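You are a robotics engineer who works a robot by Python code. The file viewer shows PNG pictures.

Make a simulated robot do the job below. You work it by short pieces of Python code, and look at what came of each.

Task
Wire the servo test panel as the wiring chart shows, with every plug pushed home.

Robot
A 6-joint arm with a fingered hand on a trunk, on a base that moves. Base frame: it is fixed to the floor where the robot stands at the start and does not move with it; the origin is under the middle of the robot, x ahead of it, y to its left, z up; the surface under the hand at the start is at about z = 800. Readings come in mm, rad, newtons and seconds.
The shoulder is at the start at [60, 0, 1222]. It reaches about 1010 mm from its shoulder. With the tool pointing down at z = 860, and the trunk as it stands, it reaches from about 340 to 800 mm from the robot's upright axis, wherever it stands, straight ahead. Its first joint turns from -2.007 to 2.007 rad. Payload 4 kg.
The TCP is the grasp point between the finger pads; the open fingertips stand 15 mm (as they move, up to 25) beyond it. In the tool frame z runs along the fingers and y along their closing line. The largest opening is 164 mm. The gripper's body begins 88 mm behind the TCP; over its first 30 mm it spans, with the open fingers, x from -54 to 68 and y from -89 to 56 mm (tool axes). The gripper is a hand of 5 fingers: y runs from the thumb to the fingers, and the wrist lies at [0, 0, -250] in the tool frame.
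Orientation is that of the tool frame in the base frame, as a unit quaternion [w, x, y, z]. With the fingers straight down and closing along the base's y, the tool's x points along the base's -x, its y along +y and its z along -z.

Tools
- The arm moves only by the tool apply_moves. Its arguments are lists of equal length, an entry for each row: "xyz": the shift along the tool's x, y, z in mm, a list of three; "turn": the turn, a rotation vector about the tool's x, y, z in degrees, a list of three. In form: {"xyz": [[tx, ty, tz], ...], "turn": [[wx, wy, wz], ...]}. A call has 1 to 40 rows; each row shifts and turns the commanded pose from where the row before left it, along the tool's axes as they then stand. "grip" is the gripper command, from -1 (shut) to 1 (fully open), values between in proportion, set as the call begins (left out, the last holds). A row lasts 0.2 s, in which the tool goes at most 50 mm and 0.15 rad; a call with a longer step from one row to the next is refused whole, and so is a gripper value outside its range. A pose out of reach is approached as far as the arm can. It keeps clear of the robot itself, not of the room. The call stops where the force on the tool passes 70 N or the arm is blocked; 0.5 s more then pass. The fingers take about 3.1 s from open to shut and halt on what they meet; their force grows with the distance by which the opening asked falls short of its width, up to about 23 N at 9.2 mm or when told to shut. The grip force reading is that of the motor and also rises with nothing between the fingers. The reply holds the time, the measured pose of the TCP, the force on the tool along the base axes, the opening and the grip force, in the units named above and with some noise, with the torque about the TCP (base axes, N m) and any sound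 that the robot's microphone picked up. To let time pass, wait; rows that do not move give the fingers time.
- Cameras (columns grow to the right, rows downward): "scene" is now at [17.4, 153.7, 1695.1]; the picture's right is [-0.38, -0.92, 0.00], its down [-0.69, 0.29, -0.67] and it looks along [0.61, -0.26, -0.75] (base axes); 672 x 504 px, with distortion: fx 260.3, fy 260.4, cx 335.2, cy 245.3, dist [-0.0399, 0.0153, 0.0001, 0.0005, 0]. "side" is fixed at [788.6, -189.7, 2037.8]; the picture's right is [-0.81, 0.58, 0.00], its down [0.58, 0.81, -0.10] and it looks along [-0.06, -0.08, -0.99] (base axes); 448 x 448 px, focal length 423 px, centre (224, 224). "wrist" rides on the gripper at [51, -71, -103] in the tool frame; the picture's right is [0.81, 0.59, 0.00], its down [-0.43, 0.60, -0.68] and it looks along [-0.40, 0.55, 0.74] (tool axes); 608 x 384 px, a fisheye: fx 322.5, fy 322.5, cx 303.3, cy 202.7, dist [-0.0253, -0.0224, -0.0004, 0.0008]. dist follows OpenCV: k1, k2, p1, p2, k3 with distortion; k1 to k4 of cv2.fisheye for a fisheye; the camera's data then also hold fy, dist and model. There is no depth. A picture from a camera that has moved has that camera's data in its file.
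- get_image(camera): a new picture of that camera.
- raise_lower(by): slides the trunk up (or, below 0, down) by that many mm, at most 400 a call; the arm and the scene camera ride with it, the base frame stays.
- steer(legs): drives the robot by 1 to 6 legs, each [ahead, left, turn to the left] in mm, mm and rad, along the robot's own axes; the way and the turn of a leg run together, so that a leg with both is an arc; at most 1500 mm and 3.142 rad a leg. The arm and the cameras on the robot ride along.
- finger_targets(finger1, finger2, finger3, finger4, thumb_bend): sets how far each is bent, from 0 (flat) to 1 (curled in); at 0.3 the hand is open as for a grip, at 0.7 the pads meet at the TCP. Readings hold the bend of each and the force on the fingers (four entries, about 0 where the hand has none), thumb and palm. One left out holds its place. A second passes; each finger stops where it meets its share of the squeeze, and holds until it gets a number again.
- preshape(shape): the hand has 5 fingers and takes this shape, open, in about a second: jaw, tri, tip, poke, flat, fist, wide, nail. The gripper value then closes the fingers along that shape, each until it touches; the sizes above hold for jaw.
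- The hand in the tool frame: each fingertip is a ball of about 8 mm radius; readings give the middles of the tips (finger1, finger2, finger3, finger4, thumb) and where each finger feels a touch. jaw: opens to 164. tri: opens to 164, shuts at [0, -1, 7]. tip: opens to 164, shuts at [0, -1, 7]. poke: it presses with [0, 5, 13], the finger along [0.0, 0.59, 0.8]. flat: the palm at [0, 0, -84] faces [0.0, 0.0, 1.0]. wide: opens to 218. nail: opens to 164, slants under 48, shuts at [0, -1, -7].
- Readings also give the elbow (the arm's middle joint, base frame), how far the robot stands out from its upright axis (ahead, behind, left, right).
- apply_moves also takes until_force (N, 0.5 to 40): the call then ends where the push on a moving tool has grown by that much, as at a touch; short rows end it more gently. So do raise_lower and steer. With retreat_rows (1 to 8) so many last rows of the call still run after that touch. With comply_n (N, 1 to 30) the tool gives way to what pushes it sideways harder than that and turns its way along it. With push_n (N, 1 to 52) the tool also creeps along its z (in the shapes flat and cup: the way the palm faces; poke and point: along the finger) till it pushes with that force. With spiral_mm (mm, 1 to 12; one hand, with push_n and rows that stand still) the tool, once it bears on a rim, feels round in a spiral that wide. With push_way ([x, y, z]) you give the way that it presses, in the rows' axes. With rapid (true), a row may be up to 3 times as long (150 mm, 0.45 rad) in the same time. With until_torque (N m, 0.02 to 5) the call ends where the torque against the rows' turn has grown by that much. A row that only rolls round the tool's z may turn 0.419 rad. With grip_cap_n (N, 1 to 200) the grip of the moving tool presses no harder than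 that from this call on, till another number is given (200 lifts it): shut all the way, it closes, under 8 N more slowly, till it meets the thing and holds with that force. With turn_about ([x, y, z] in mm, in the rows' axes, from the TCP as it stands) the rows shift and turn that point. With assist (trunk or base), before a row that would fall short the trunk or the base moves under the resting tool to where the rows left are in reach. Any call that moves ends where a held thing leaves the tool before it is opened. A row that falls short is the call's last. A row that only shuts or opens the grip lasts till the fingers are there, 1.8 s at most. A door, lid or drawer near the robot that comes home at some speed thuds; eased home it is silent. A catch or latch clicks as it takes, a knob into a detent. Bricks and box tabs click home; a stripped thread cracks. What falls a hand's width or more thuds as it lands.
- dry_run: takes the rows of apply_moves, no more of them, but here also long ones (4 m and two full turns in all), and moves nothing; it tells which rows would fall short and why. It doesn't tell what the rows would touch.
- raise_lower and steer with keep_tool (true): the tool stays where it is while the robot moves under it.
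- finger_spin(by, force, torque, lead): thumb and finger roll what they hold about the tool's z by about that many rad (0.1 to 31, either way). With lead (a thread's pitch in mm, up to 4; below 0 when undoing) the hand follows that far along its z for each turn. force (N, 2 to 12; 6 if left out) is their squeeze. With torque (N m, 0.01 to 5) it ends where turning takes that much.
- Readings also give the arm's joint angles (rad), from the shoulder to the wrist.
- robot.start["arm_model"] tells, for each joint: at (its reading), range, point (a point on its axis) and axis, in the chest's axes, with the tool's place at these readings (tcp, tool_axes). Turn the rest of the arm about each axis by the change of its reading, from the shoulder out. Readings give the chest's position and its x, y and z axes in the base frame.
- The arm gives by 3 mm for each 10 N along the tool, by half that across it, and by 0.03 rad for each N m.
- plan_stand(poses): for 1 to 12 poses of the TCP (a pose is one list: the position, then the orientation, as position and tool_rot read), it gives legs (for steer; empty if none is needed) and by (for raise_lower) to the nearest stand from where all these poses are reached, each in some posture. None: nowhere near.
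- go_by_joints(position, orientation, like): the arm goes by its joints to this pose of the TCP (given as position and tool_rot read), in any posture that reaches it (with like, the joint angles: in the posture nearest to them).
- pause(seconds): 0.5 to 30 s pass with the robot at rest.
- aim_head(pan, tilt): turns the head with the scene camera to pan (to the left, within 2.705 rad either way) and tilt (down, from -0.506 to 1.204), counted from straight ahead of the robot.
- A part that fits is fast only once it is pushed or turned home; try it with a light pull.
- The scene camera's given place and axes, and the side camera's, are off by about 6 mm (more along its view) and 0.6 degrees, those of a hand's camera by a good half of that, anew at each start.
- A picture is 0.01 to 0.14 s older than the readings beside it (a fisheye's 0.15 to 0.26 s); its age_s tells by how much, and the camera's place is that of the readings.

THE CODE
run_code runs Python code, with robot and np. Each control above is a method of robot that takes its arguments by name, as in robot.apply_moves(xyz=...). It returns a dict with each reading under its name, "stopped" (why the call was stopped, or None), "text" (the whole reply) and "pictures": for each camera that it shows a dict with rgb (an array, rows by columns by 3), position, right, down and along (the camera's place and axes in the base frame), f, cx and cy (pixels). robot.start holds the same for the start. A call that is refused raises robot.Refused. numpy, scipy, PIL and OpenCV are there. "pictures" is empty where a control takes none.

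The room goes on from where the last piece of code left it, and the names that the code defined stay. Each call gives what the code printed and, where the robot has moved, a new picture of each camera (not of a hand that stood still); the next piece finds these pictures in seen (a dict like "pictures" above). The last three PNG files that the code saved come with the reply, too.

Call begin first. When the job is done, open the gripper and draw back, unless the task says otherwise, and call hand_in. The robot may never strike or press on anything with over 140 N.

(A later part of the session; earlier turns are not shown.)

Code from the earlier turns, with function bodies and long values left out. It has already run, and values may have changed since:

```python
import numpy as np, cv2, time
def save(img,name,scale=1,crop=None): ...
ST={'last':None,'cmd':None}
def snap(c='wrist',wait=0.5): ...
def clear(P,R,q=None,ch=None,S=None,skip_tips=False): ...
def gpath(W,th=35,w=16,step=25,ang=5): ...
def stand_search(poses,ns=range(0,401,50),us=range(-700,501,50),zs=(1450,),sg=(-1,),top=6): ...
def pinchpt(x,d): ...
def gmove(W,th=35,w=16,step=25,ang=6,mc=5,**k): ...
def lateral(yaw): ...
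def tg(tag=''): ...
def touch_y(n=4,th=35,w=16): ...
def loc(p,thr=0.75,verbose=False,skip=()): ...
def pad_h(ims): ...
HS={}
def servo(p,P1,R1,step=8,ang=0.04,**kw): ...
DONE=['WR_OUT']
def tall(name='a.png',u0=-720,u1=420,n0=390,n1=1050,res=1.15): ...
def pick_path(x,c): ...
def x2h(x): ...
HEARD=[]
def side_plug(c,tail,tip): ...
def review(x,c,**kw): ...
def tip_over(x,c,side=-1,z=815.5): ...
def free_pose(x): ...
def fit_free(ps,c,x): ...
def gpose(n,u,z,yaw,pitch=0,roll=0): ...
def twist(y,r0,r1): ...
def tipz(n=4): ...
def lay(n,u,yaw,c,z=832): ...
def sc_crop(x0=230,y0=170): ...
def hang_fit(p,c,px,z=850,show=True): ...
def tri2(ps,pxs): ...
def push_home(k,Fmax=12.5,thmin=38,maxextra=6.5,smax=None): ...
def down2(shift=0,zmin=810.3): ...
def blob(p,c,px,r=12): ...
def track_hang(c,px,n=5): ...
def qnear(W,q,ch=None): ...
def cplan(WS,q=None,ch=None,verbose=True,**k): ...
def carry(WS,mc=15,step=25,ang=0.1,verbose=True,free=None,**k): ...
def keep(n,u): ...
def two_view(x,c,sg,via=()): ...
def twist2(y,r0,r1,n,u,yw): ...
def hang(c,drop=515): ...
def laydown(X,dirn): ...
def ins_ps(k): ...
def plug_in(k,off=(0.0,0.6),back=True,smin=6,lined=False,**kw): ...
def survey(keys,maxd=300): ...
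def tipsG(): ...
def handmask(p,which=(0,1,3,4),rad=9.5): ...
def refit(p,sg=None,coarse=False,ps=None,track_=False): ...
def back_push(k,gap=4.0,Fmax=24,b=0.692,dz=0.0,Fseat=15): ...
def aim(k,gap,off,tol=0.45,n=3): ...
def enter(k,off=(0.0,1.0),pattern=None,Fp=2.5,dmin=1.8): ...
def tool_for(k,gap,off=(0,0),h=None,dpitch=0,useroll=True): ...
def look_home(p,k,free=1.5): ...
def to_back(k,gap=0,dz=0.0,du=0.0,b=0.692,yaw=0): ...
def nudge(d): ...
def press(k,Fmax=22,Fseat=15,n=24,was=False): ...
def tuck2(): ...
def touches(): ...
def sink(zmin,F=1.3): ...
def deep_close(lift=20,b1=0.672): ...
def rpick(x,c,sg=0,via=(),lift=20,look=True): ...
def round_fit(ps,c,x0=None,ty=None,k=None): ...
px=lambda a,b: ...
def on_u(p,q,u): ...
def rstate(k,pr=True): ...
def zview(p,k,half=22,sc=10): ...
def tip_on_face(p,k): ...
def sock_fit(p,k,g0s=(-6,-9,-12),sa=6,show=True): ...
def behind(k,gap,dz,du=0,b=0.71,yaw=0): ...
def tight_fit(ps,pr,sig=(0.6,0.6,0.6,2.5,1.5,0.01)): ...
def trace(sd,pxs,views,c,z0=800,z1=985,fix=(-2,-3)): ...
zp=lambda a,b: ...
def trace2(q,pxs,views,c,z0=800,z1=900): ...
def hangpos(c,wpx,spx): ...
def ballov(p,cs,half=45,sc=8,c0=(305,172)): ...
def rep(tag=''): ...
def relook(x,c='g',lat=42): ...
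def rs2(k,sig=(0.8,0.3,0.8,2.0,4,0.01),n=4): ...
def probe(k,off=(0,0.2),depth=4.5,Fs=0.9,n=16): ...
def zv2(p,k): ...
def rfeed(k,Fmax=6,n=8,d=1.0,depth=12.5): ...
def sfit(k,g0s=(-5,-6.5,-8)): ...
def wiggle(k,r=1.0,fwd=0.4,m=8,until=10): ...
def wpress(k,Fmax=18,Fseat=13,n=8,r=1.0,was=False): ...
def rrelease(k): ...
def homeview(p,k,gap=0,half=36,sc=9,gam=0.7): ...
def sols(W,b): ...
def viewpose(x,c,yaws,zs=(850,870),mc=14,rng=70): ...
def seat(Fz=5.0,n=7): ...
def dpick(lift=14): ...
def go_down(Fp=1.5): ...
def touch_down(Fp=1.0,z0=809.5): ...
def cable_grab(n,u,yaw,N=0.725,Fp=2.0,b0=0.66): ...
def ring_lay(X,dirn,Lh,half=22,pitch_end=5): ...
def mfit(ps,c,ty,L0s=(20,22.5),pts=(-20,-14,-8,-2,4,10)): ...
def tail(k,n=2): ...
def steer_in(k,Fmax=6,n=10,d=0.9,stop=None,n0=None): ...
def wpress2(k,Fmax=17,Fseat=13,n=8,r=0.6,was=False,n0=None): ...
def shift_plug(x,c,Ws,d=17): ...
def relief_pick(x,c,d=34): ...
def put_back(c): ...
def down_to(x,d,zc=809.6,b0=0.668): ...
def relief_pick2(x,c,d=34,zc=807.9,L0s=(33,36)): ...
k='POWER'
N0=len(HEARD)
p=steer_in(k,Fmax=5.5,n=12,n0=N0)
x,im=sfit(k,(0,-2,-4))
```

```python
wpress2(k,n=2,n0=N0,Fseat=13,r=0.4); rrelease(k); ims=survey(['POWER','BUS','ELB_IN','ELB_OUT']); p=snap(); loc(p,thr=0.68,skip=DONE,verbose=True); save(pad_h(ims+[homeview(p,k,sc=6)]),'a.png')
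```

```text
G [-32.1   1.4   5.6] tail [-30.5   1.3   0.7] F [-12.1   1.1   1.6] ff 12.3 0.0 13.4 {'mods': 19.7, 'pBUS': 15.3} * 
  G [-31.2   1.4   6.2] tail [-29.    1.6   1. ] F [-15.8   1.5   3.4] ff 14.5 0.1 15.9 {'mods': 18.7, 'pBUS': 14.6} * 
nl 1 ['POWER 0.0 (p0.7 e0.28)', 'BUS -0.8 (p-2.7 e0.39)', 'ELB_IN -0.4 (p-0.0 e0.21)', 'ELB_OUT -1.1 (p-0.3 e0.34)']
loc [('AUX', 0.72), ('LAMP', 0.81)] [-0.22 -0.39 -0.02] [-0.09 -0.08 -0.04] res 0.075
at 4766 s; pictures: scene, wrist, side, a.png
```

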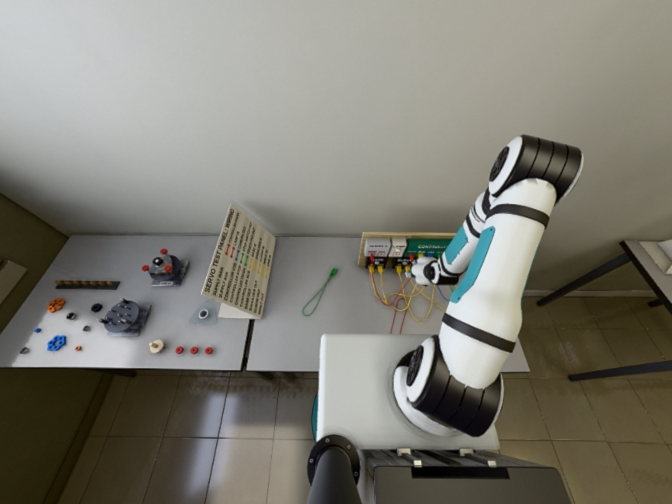

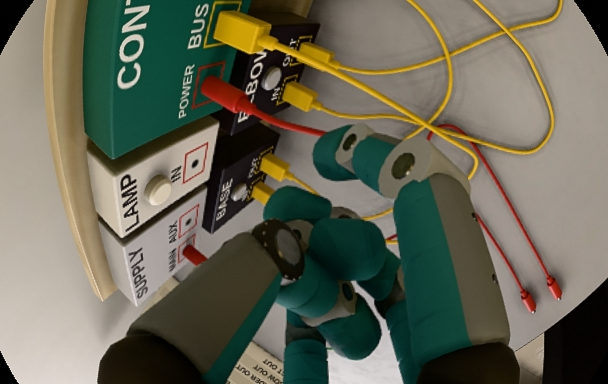

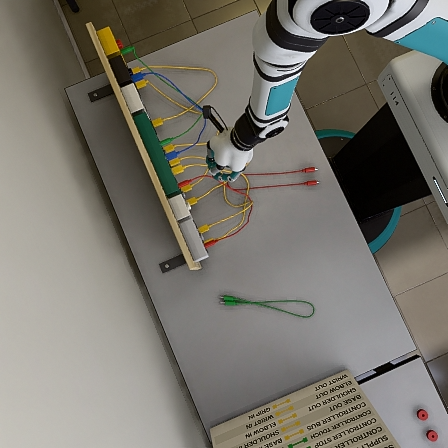

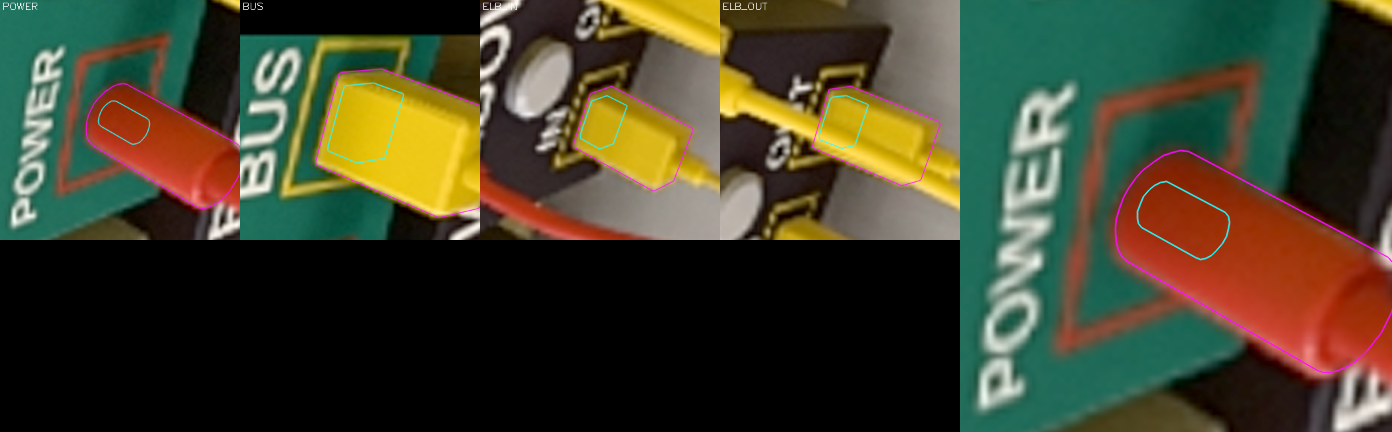

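```python
gmove([(700,-262,1030,0)]); keep(130,-270)
x=side_plug('r',(305,184),(320,184)); x2=side_plug('r',(303,170),(318,170))
ps=gpath(pick_path(x,'r'),step=60); [print(*r) for r in stand_search(ps,sg=(-1,),top=5)]; tall('a.png',u0=-500,u1=300,res=1.2)
```

```text
base (array([ 128.04, -270.41]), np.float64(-0.006985181865265394)) None
None [ 699.38 -263.62 1030.05    0.22   -0.     -0.14] [-0.026, 0.883, 0.0, 2.176, 0.019, -0.531, -2.519]
side fit [ 461.33 -143.69  161.2 ] 0.06
side fit [ 450.02 -182.34  163.51] 0.05
0.36 200 -350 1450 0.38 0.58 [-0.3, 1.32, 0.0, 1.86, -2.48, -0.58, -2.55] [-0.38, 1.22, 0.0, 1.88, -2.47, -0.64, -2.47]
0.31 150 -400 1450 0.33 0.7 [-0.38, 1.35, 0.0, 1.67, -2.53, -0.71, -2.39] [-0.44, 1.26, 0.0, 1.68, -2.53, -0.76, -2.31]
0.26 200 -300 1450 0.27 0.55 [-0.17, 1.32, 0.0, 1.89, -2.59, -0.56, -2.57] [-0.26, 1.21, 0.0, 1.93, -2.55, -0.61, -2.51]
0.26 100 -500 1450 0.3 0.87 [-0.52, 1.43, 0.0, 1.37, -2.55, -0.87, -2.17] [-0.57, 1.37, 0.0, 1.34, -2.55, -0.94, -2.1]
0.24 250 -300 1450 0.26 0.45 [-0.2, 1.32, 0.0, 2.0, -2.43, -0.46, -2.73] [-0.3, 1.21, 0.0, 2.05, -2.4, -0.52, -2.65]
at 4771 s; pictures: scene, wrist, side, a.png
```

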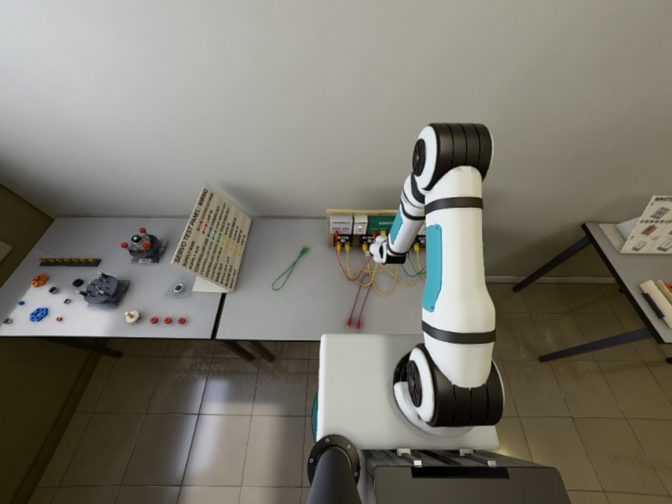

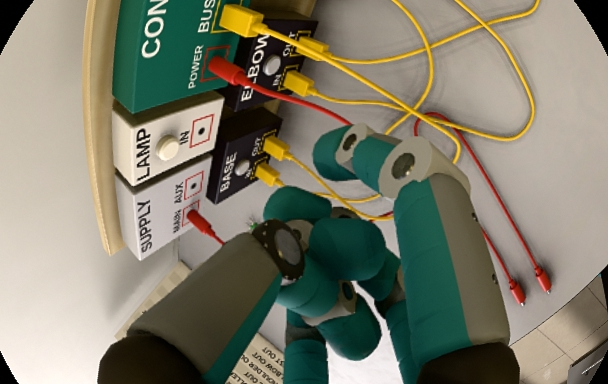

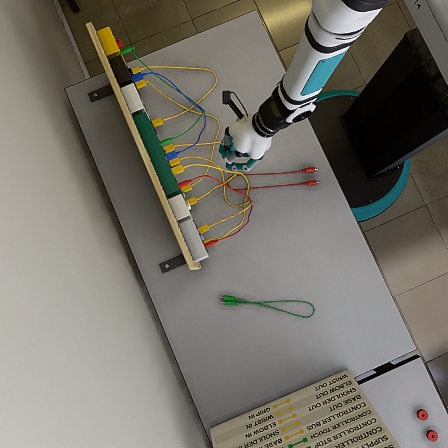

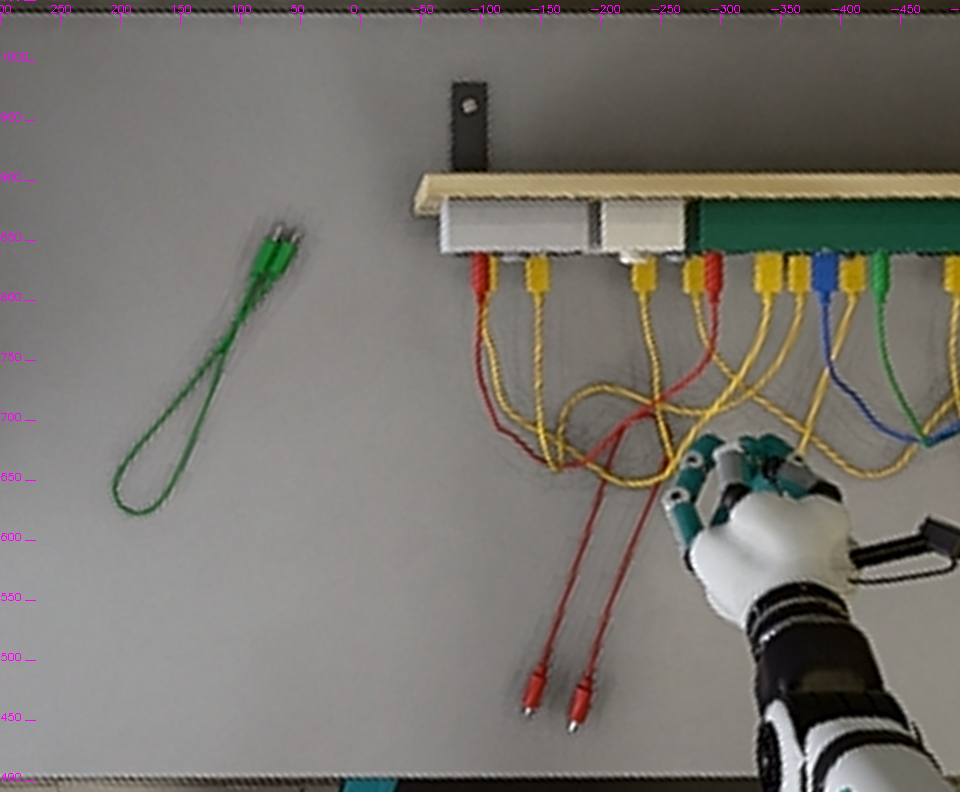

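```python
g=pinchpt(x,20); v=g+42*lateral(x[2]); carry([((620,-240,1010,50),0),((540,-200,960,110),0)]); keep(195,-340); carry([((*v,900,x[2]),0)]); gmove([(*v,843,x[2])]); x,im=relook(x,'r'); relief_pick2(x,'r')
```

```text
carry 24 rows margin 0.34 {} yaw 5..110 (span 105) pitch -1..1 roll 1 q [ 0.15  1.11  1.95 -2.18 -0.66 -2.39]
base (array([ 195.83, -337.84]), np.float64(-0.0083194177579404)) None
None [ 541.5  -199.05  959.87  109.77   -0.08   -0.02] [-0.023, 1.086, 0.0, 2.14, -1.78, -0.59, -2.66]
carry 11 rows margin 0.35 {} yaw 114..161 (span 47) pitch -0..-0 roll 0 q [-0.3   1.26  1.94 -2.47 -0.56 -2.58]
plug [ 462.16 -142.27  160.84] 0.09
down b 0.66 0.66 f1 [  0.8 -14.6  -0.2] f3 [-1.  16.3  0.3] ff 0.0 0.0 T [] F [-0.2  0.6  0. ] z 810.3
   off [-0.5  0.7]
preload b 0.67 0.66 f1 [ -1.7 -15.7   0.7] f3 [ 0.1 16.3  0.3] ff 5.0 1.1 T [(1, [0.7, -11.9, -9.0]), (3, [1.5, 12.6, -9.0])] F [-0.8  1.3  5.8] z 809.3
half b 0.72 0.71 f1 [ 0.9 -5.9  7. ] f3 [0.8 8.3 5.5] ff 2.5 2.3 T [(1, [3.2, -1.8, -0.9]), (3, [3.5, 5.1, 2.2])] F [0.2 0.2 0.7] z 808.3
level b 0.72 0.71 f1 [ 0.9 -5.9  7. ] f3 [0.8 8.3 5.5] ff 2.5 2.2 T [(1, [3.7, -2.4, -0.2]), (3, [3.7, 5.4, 1.6])] F [-0.3 -0.3  0.6] z 808.3
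closed b 0.73 0.72 f1 [ 0.9 -5.9  7. ] f3 [1.2 8.9 5.8] ff 7.1 7.0 T [(1, [4.6, -2.9, 0.2]), (3, [4.5, 4.3, 0.1])] F [-0.3 -0.   0. ] z 807.9
up b 0.73 0.72 f1 [ 0.9 -5.9  7. ] f3 [1.2 8.9 5.8] ff 7.1 7.0 T [(1, [3.9, -2.1, -0.2]), (3, [4.8, 4.3, 0.2])] F [ 0.  -0.  -0.4] z 823.5
  fit [35.6  1.6 -0.3  1.1  2.1  0. ] e 0.23 n 131
  fit [35.6  1.3 -0.1  1.8  2.7  0. ] e 0.28 n 133
at 4809 s; pictures: scene, wrist, side, a.png
```

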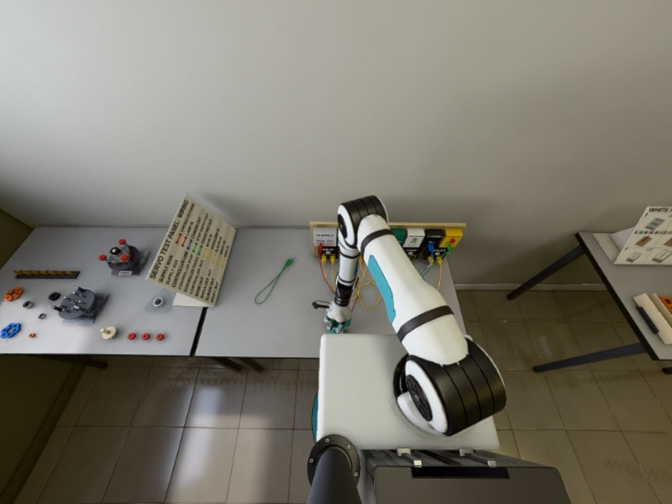

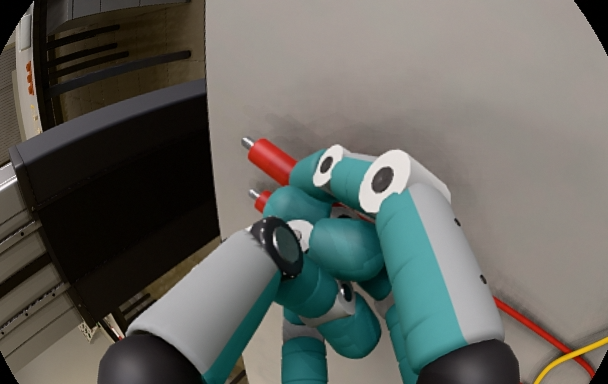

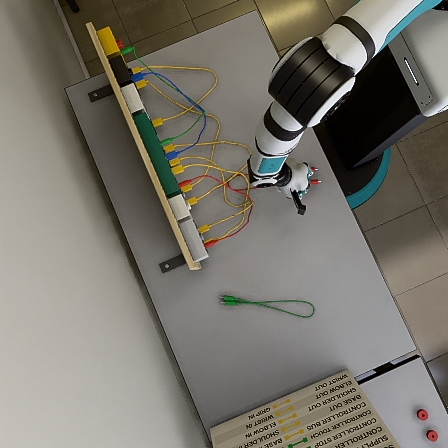

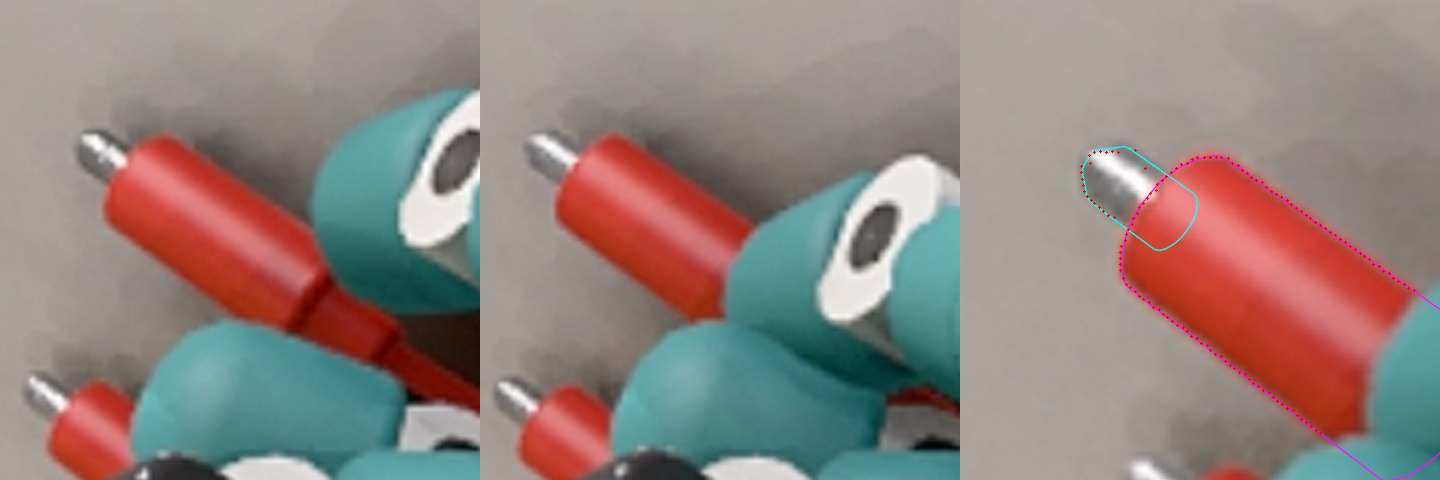

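```python
r=gmove([(475,-90,826,145),(465,-20,828,130)],step=6,ang=3,until_force=2.5); print(r['stopped']); rep(); keep(150,-150)
r=gmove([(460,60,830,118),(460,120,830,112)],step=6,ang=3,until_force=2.5); print(r['stopped']); rep(); tall('a.png',u0=-500,u1=300,res=1.2)
```

```text
None
 b 0.73 0.72 f1 [ 0.9 -5.9  7. ] f3 [1.2 8.9 5.8] ff 7.1 7.4 T [(1, [3.9, -2.8, -0.0]), (3, [3.2, 4.4, -1.0])] F [ 0.1 -0.5 -0. ] z 827.6
base (array([ 149.99, -151.09]), np.float64(-0.011378167147244655)) None
None [464.9  -19.42 827.31 129.71  -0.1   -0.18] [-0.075, 1.468, 0.0, 1.787, -2.046, -0.553, -2.698]
None
 b 0.73 0.72 f1 [ 0.9 -5.9  7. ] f3 [1.4 7.7 6.3] ff 7.3 7.7 T [(1, [3.7, -2.4, -0.6]), (3, [3.3, 5.1, -0.5])] F [ 0.2 -0.1  0.1] z 829.5
at 4827 s; pictures: scene, wrist, side, a.png
```

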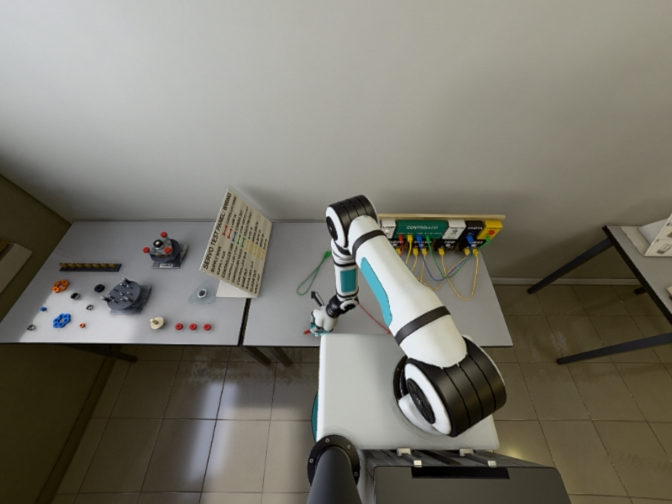

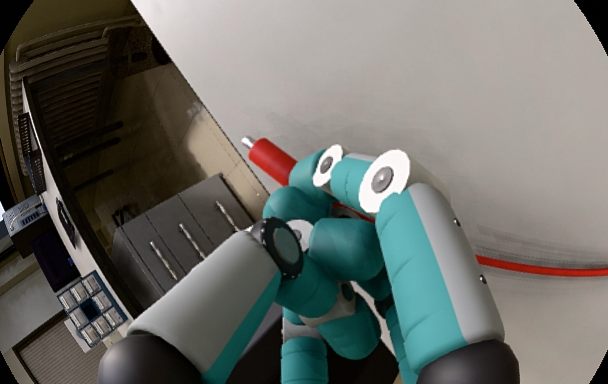

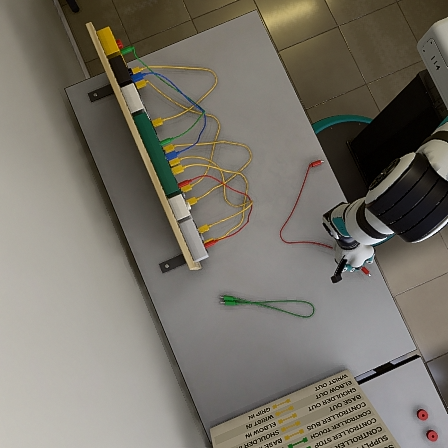

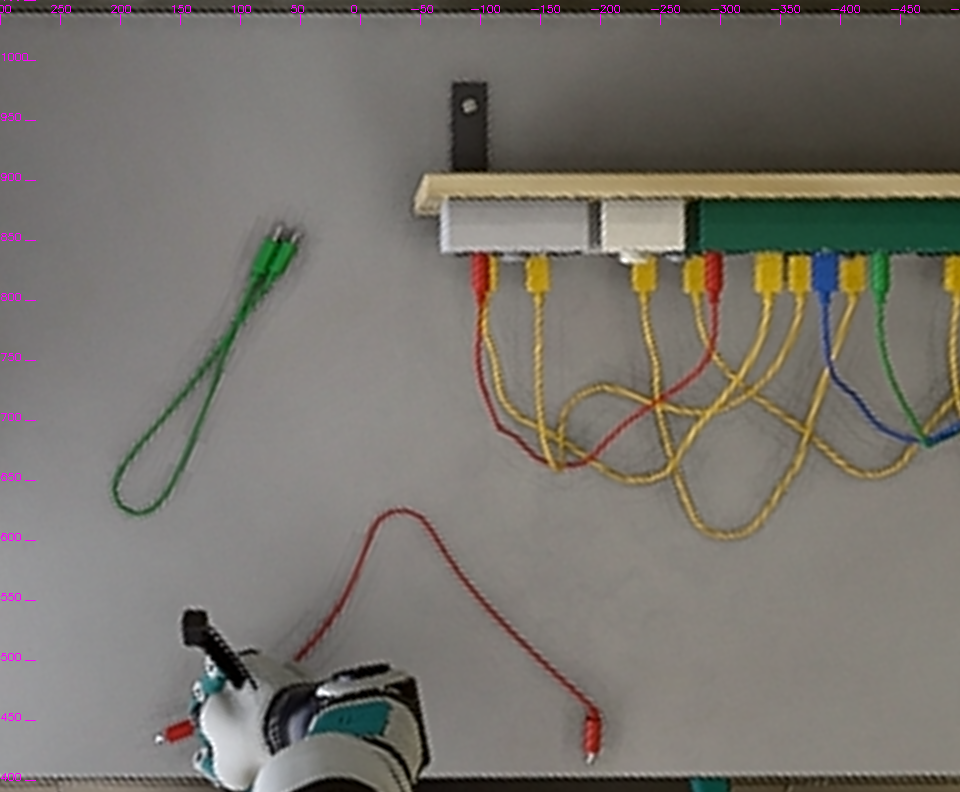

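```python
keep(100,0)
for W in [(520,140,880,95),(600,150,970,75),(690,140,1060,55,-5),(760,110,1130,45,-10)]:
    carry([(W,0)],step=10,ang=0.07,verbose=False); rep()
    if len(touches())<2: break
print(ST['last']['joint angles']); tall('a.png',u0=-500,u1=300,res=1.2)
```

```text
base (array([98.92, -4.02]), np.float64(-0.002885381421348948)) None
None [459.45 115.23 830.68 112.07  -0.06   0.1 ] [0.033, 1.459, 0.0, 1.778, -1.859, -0.579, -2.674]
 b 0.73 0.72 f1 [ 0.9 -5.9  7. ] f3 [1.4 7.7 6.3] ff 7.3 7.9 T [(1, [3.6, -3.2, -0.2]), (3, [4.2, 4.9, -0.4])] F [-0.1 -0.  -0.3] z 879.6
 b 0.73 0.72 f1 [ 0.9 -5.9  7. ] f3 [1.4 7.7 6.3] ff 7.3 7.9 T [(1, [3.9, -2.4, -0.7]), (3, [4.0, 5.0, -0.7])] F [-0.1 -0.1  0.2] z 970.0
 b 0.73 0.72 f1 [ 0.9 -5.9  7. ] f3 [1.4 7.7 6.3] ff 7.2 7.9 T [(1, [3.2, -1.7, 0.0]), (3, [3.2, 4.2, 0.1])] F [-0.3 -0.2 -0.3] z 1061.5
 b 0.73 0.72 f1 [ 0.9 -5.9  7. ] f3 [1.4 7.7 6.3] ff 7.2 8.0 T [(1, [4.2, -1.9, 0.0]), (3, [3.5, 5.5, -1.1])] F [-0.3  0.2  0.1] z 1129.4
[0.023, 0.792, 0.0, 1.936, -1.267, -0.574, -1.939]
at 4846 s; pictures: scene, wrist, side, a.png
```

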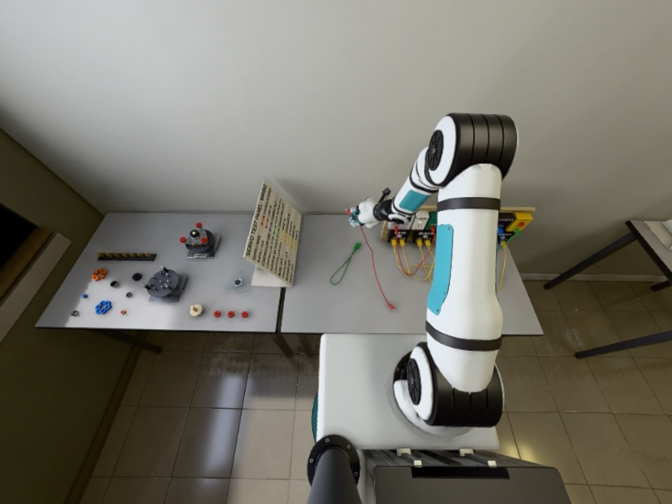

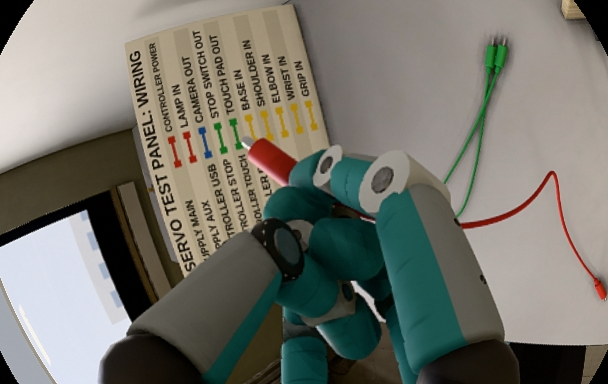

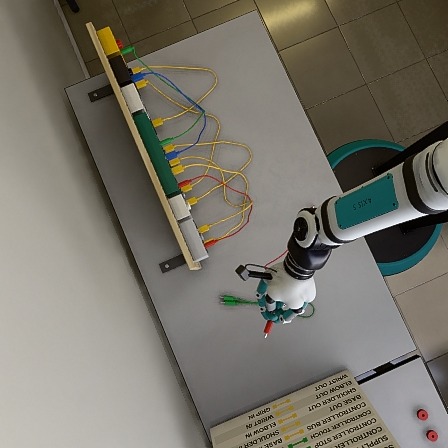

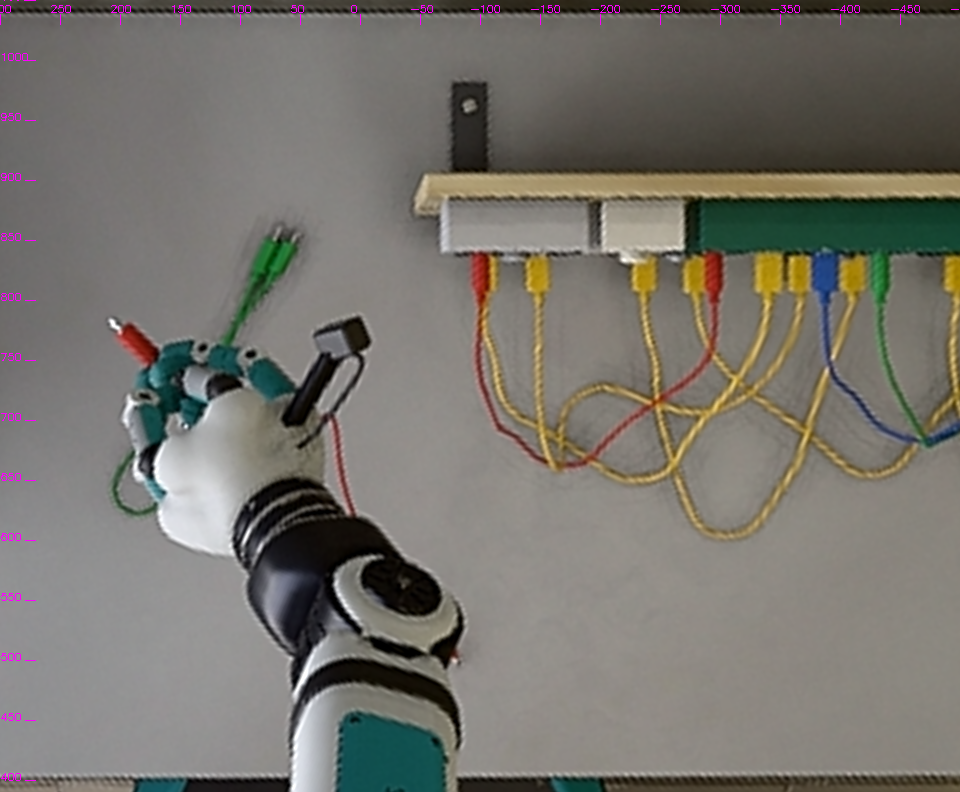

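```python
k='LAMP'
for W in [(735,20,1100,30,-8),(715,-90,1060,12,-4),(705,-190,1010,0,0)]:
    carry([(W,0)],step=10,ang=0.07,verbose=False); rep()
    if len(touches())<2: break
gmove([(715,-196,985,0)],step=6); keep(245,-55); save(mfit([snap()],'r',touch_y(4),L0s=(33,36),pts=(-12,-4,4)),'b.png'); p,im=rs2(k); servo(p,*tool_for(k,20),step=6); p,im2=rs2(k); save(pad_h([im,im2]),'a.png')
for gap in (4,-4,-9,-15): P,R=tool_for(k,gap); print(gap,{a:round(b,1) for a,b in clear(P,R).items() if b<25})
```

```text
b 0.73 0.72 f1 [ 0.9 -5.9  7. ] f3 [1.4 7.7 6.3] ff 7.2 7.9 T [(1, [3.0, -1.8, -0.6]), (3, [3.1, 4.5, -1.0])] F [-0.1 -0.1 -0. ] z 1099.0
 b 0.73 0.72 f1 [ 0.9 -5.9  7. ] f3 [1.4 7.7 6.3] ff 7.2 7.9 T [(1, [4.2, -1.5, 0.0]), (3, [2.7, 4.3, -0.6])] F [-0.  -0.  -0.4] z 1061.3
 b 0.73 0.72 f1 [ 0.9 -5.9  7. ] f3 [1.4 7.7 6.3] ff 7.1 8.0 T [(1, [3.7, -1.7, -0.3]), (3, [3.4, 4.4, -0.4])] F [-0.2 -0.2 -0.6] z 1009.3
base (array([243.21, -53.76]), np.float64(-0.0020603034245193774)) None
None [ 713.5  -192.85  984.95   -0.23   -0.05    0.19] [0.476, 1.011, 0.0, 2.271, -0.403, -0.74, -2.604]
  fit [35.9  1.2 -0.4  1.4  1.1  0. ] e 0.26 n 135
  fit [35.5  1.6 -0.7 -0.3 -0.4  0. ] e 0.28 n 142
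touch [[3.4, -2.0, -0.5], [3.3, 4.7, -0.9]] yaw 0.6 fit [35.7  1.5 -0.5  0.3  0.4  0. ] e 0.28 n 140 
   tip [-73.7   5.1  13.8   0.4   0.4   0.2] nl 2 ff [7.1, 0.1, 7.9] {}
touch [[3.5, -1.9, -0.4], [3.4, 4.4, -0.8]] yaw 0.8 fit [35.1  1.3 -0.2 -0.9 -0.7  0. ] e 0.34 n 142 
   tip [-22.5  -0.9   0.9  -1.4  -1.2   0.2] nl 2 ff [7.0, 0.0, 7.9] {}
4 {}
-4 {'kLAMPK': 20.3}
-9 {'kLAMPK': 15.4}
-15 {'mods': 20.1, 'kLAMPK': 9.5}
at 4869 s; pictures: scene, wrist, side, b.png, a.png
```

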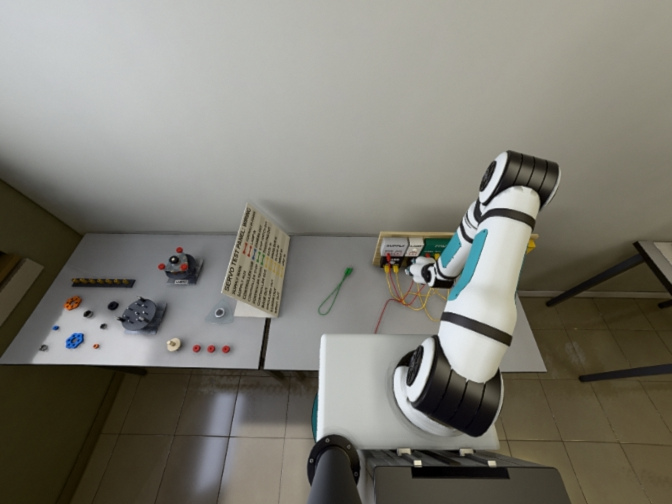

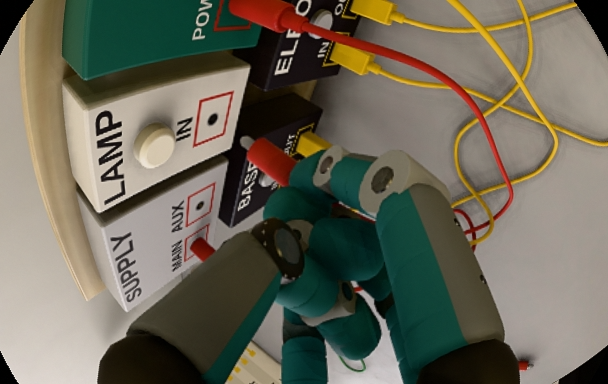

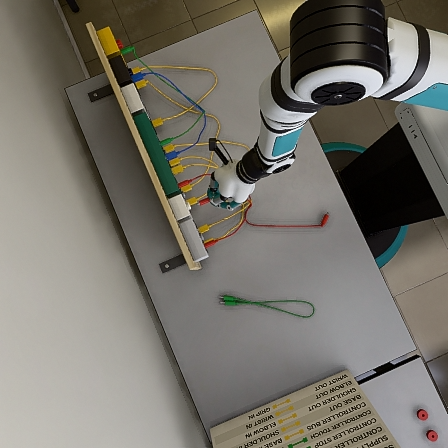

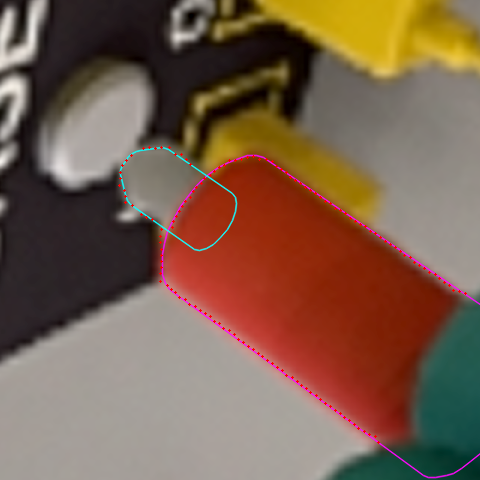

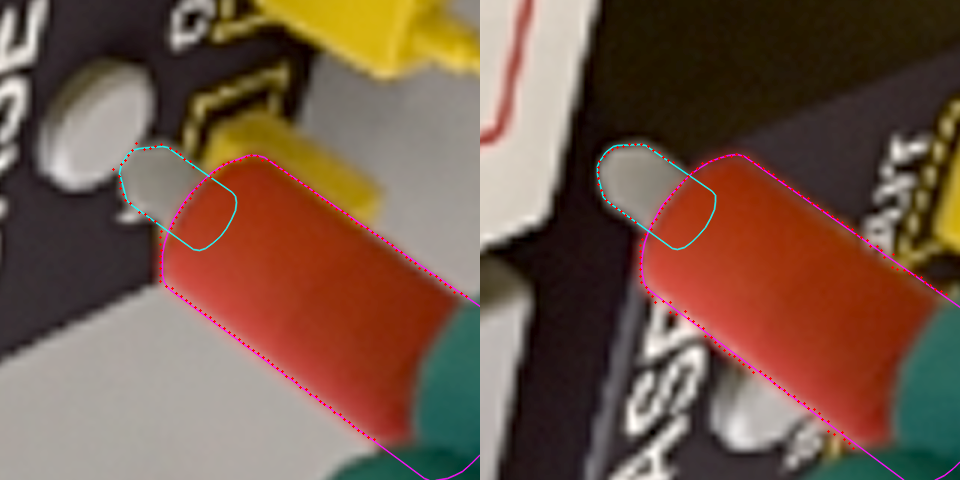

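```python
HS['h']=x2h(np.array([35.7,1.4,-0.6,0.5,0.4,0])); servo(p,*tool_for(k,3.5,(0,0.2)),step=5); p=probe(k,depth=6,n=18); save(zv2(p,k),'a.png')
```

```text
tip [-1.3  0.1  0.9] nl 1 F [-0.2  0.1 -0.2] ff 7.1 7.9 [[4.1, -2.5, -0.0], [3.0, 4.4, -0.7]]
  tip [-0.2  0.3  0.9] nl 1 F [-0.3  0.1  0.2] ff 7.0 7.9 [[4.2, -1.8, -0.9], [3.4, 3.9, -0.8]]
  tip [ 0.9  1.3 -0.4] nl 1 F [-0.2  0.3  0.1] ff 7.0 8.6 [[2.6, -1.7, -0.7], [4.1, 4.8, -0.8]]
  tip [ 0.9  1.4 -0.2] nl 1 F [-0.1  0.3 -0.3] ff 7.0 8.6 [[2.5, -0.6, -0.8], [4.2, 4.2, -0.1]]
  tip [ 1.  -0.1  0.7] nl 1 F [-0.9  0.8 -0.2] ff 7.1 9.4 [[3.1, -1.2, -0.8], [5.6, 4.4, 1.1]]
at 4875 s; pictures: scene, wrist, side, a.png
```

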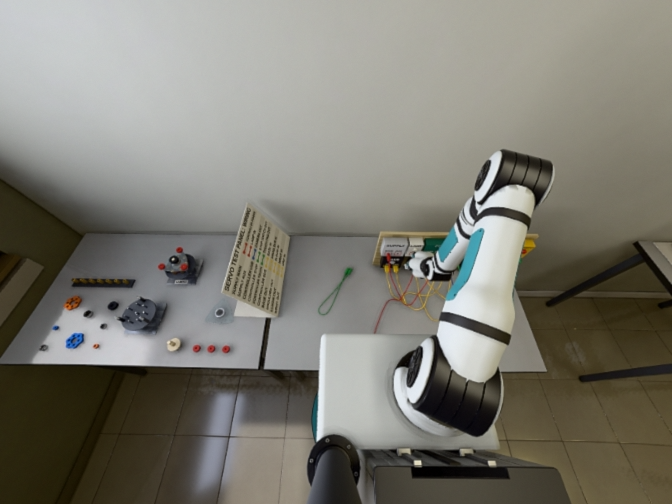

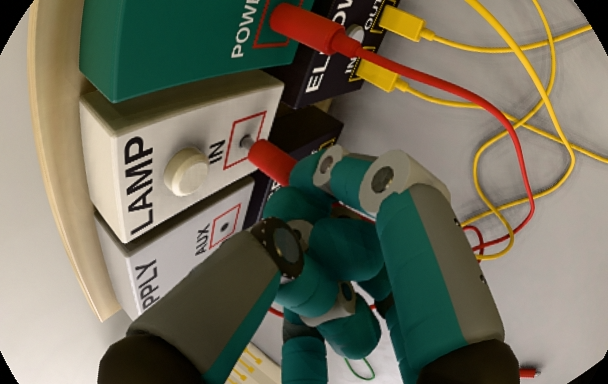

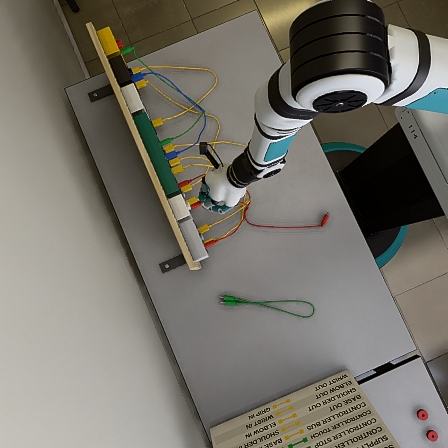

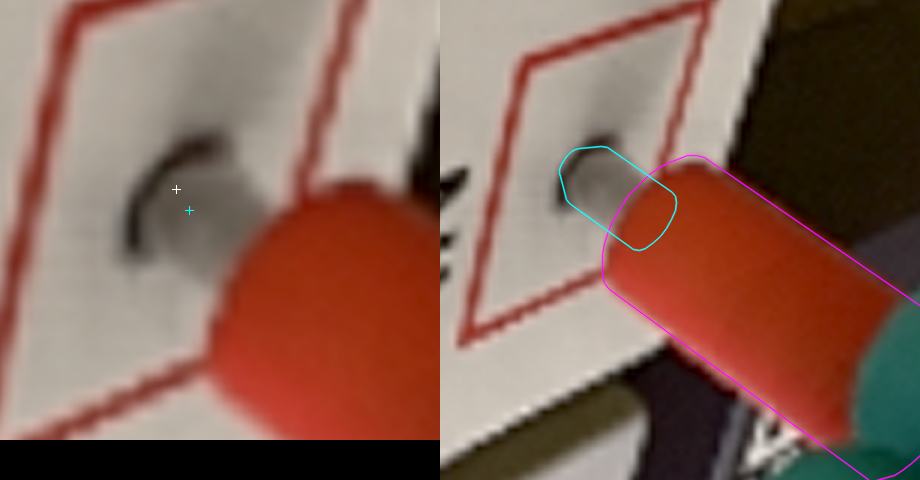

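```python
N0=len(HEARD); p=steer_in(k,Fmax=5.0,n=12,n0=N0); x,im=sock_fit(p,k,g0s=(-3,-5,-7))
if x[0]>-7: print(wpress2(k,n=8,n0=N0,Fseat=12.5))
x,im2=sfit(k,(0,-2,-4)); save(pad_h([im,im2]),'a.png')
```

```text
tail [-41.3   0.4   1.4] F [-1.   1.4 -0.2] ff 7.2 0.1 9.5 {'kLAMPK': 23.3} 
  tail [-39.8   1.7  -0.4] F [-1.7  0.9 -0.2] ff 7.3 0.0 10.2 {'kLAMPK': 23.1} 
  tail [-38.6   0.3   0.5] F [-0.6  1.8  0.3] ff 7.1 0.0 9.3 {'kLAMPK': 23.0} 
  tail [-39.7   0.1   0.2] F [-2.3  1.1  0. ] ff 7.5 0.0 9.6 {'kLAMPK': 22.1} 
  tail [-39.    0.3  -0.8] F [-2.8  0.9  0.1] ff 7.4 0.1 10.2 {'kLAMPK': 22.2} 
  tail [-39.8  -0.1   0.5] F [-2.7  0.4  0.1] ff 7.6 0.1 9.7 {'kLAMPK': 22.1} 
  tail [-37.3  -0.1  -1. ] F [-3.5  1.3  0.6] ff 7.5 0.0 10.8 {'kLAMPK': 21.8} 
  tail [-36.9  -0.8  -0.1] F [-4.   1.6  0.9] ff 7.7 0.1 11.0 {'kLAMPK': 21.1} 
  tail [-37.3   0.6  -0.9] F [-4.4  1.4  0.2] ff 7.9 0.1 11.0 {'kLAMPK': 21.1} 
  tail [-36.1   0.2  -0.3] F [-5.   1.7  0.8] ff 7.8 0.0 11.4 {'kLAMPK': 19.9} 
LAMP gap 7.0 off [0.9 0.5] yaw 10.1 pitch 9.0 e 0.33
LAMP gap 6.9 off [0.9 0.4] yaw 9.7 pitch 8.7 e 0.35
   G [-40.83  -1.31   0.74] nl 0
at 4891 s; pictures: scene, wrist, side, a.png
```

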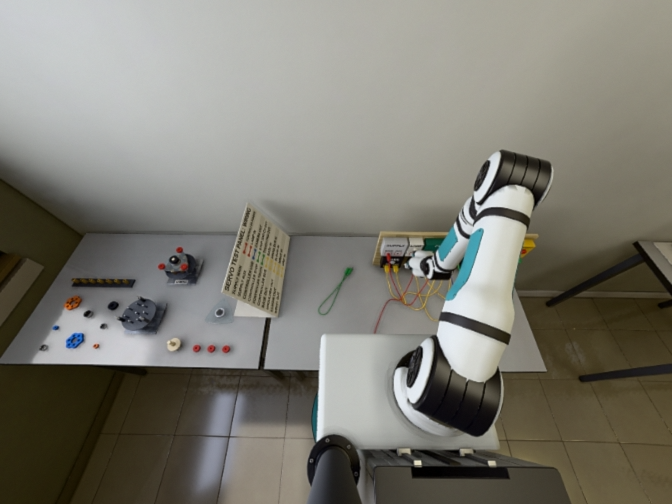

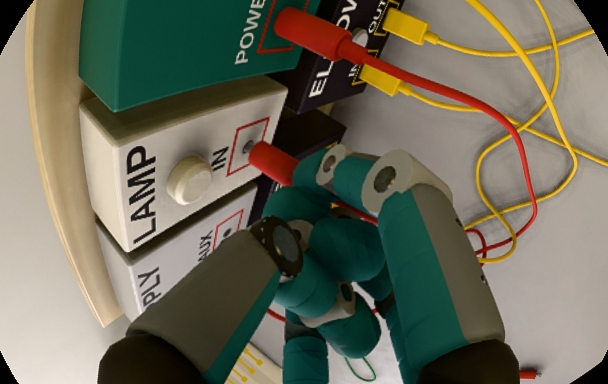

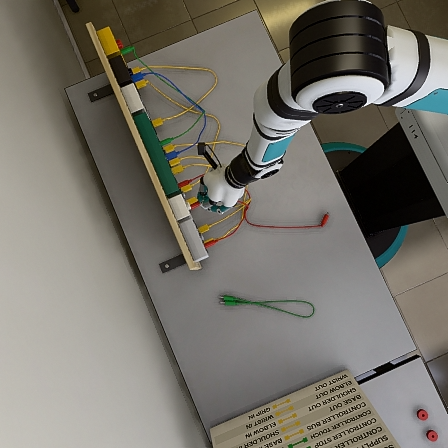

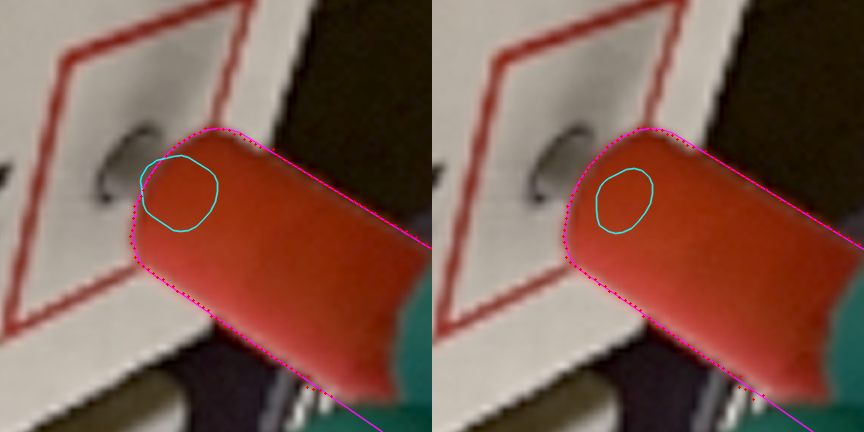

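```python
import inspect
s=wpress2(k,n=8,n0=N0,Fseat=12.5); print(s,HEARD[N0:])
x,im=sfit(k,g0s=(-0.5,-2,-5)); cv2.imwrite('a.png',im[...,::-1])
```

```text
G [-39.8  -1.5   1.6] tail [-36.2  -0.3  -1. ] F [-6.3  1.6  0.2] ff 8.2 0.1 10.6 {'kLAMPK': 18.6}  
  G [-38.4  -2.    1. ] tail [-35.2  -1.5  -1.1] F [-7.9  0.5  0. ] ff 8.8 0.1 10.5 {'kLAMPK': 17.3}  
  G [-37.9  -2.4   0.5] tail [-33.8  -1.4  -2.2] F [-9.9  1.4  1.1] ff 9.0 0.0 12.9 {'kLAMPK': 16.9}  
  G [-36.5  -1.2   1.7] tail [-32.8  -1.3  -0.6] F [-10.3   1.    1. ] ff 9.7 0.0 11.8 {'kLAMPK': 15.3}  
   [4908.5] heard: snap
  G [-33.1  -1.    1.3] tail [-29.   -0.2  -1.2] F [-9.6  0.4  0.9] ff 9.4 0.0 10.0 {'mods': 22.8, 'kLAMPK': 12.0} * 
  G [-33.2  -1.9   1.4] tail [-28.9  -1.   -1.5] F [-10.3   2.    2.5] ff 8.3 0.1 12.4 {'mods': 22.8, 'kLAMPK': 12.0} * 
  G [-32.6  -0.9   2.8] tail [-28.4  -0.1  -0.2] F [-11.9   1.5   1.5] ff 10.0 0.1 12.0 {'mods': 22.2, 'kLAMPK': 11.3} * 
  G [-31.1  -0.5   3.4] tail [-27.5   0.9   0.2] F [-13.9   0.4   2.6] ff 11.7 0.1 12.2 {'mods': 20.8, 'kLAMPK': 9.8} * 
True [(4908.5, 'heard: snap')]
LAMP gap 0.5 off [0.3 0.3] yaw 4.8 pitch 5.1 e 0.25
   G [-31.8   -0.31   3.26] nl 0
at 4922 s; pictures: scene, wrist, side, a.png
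```

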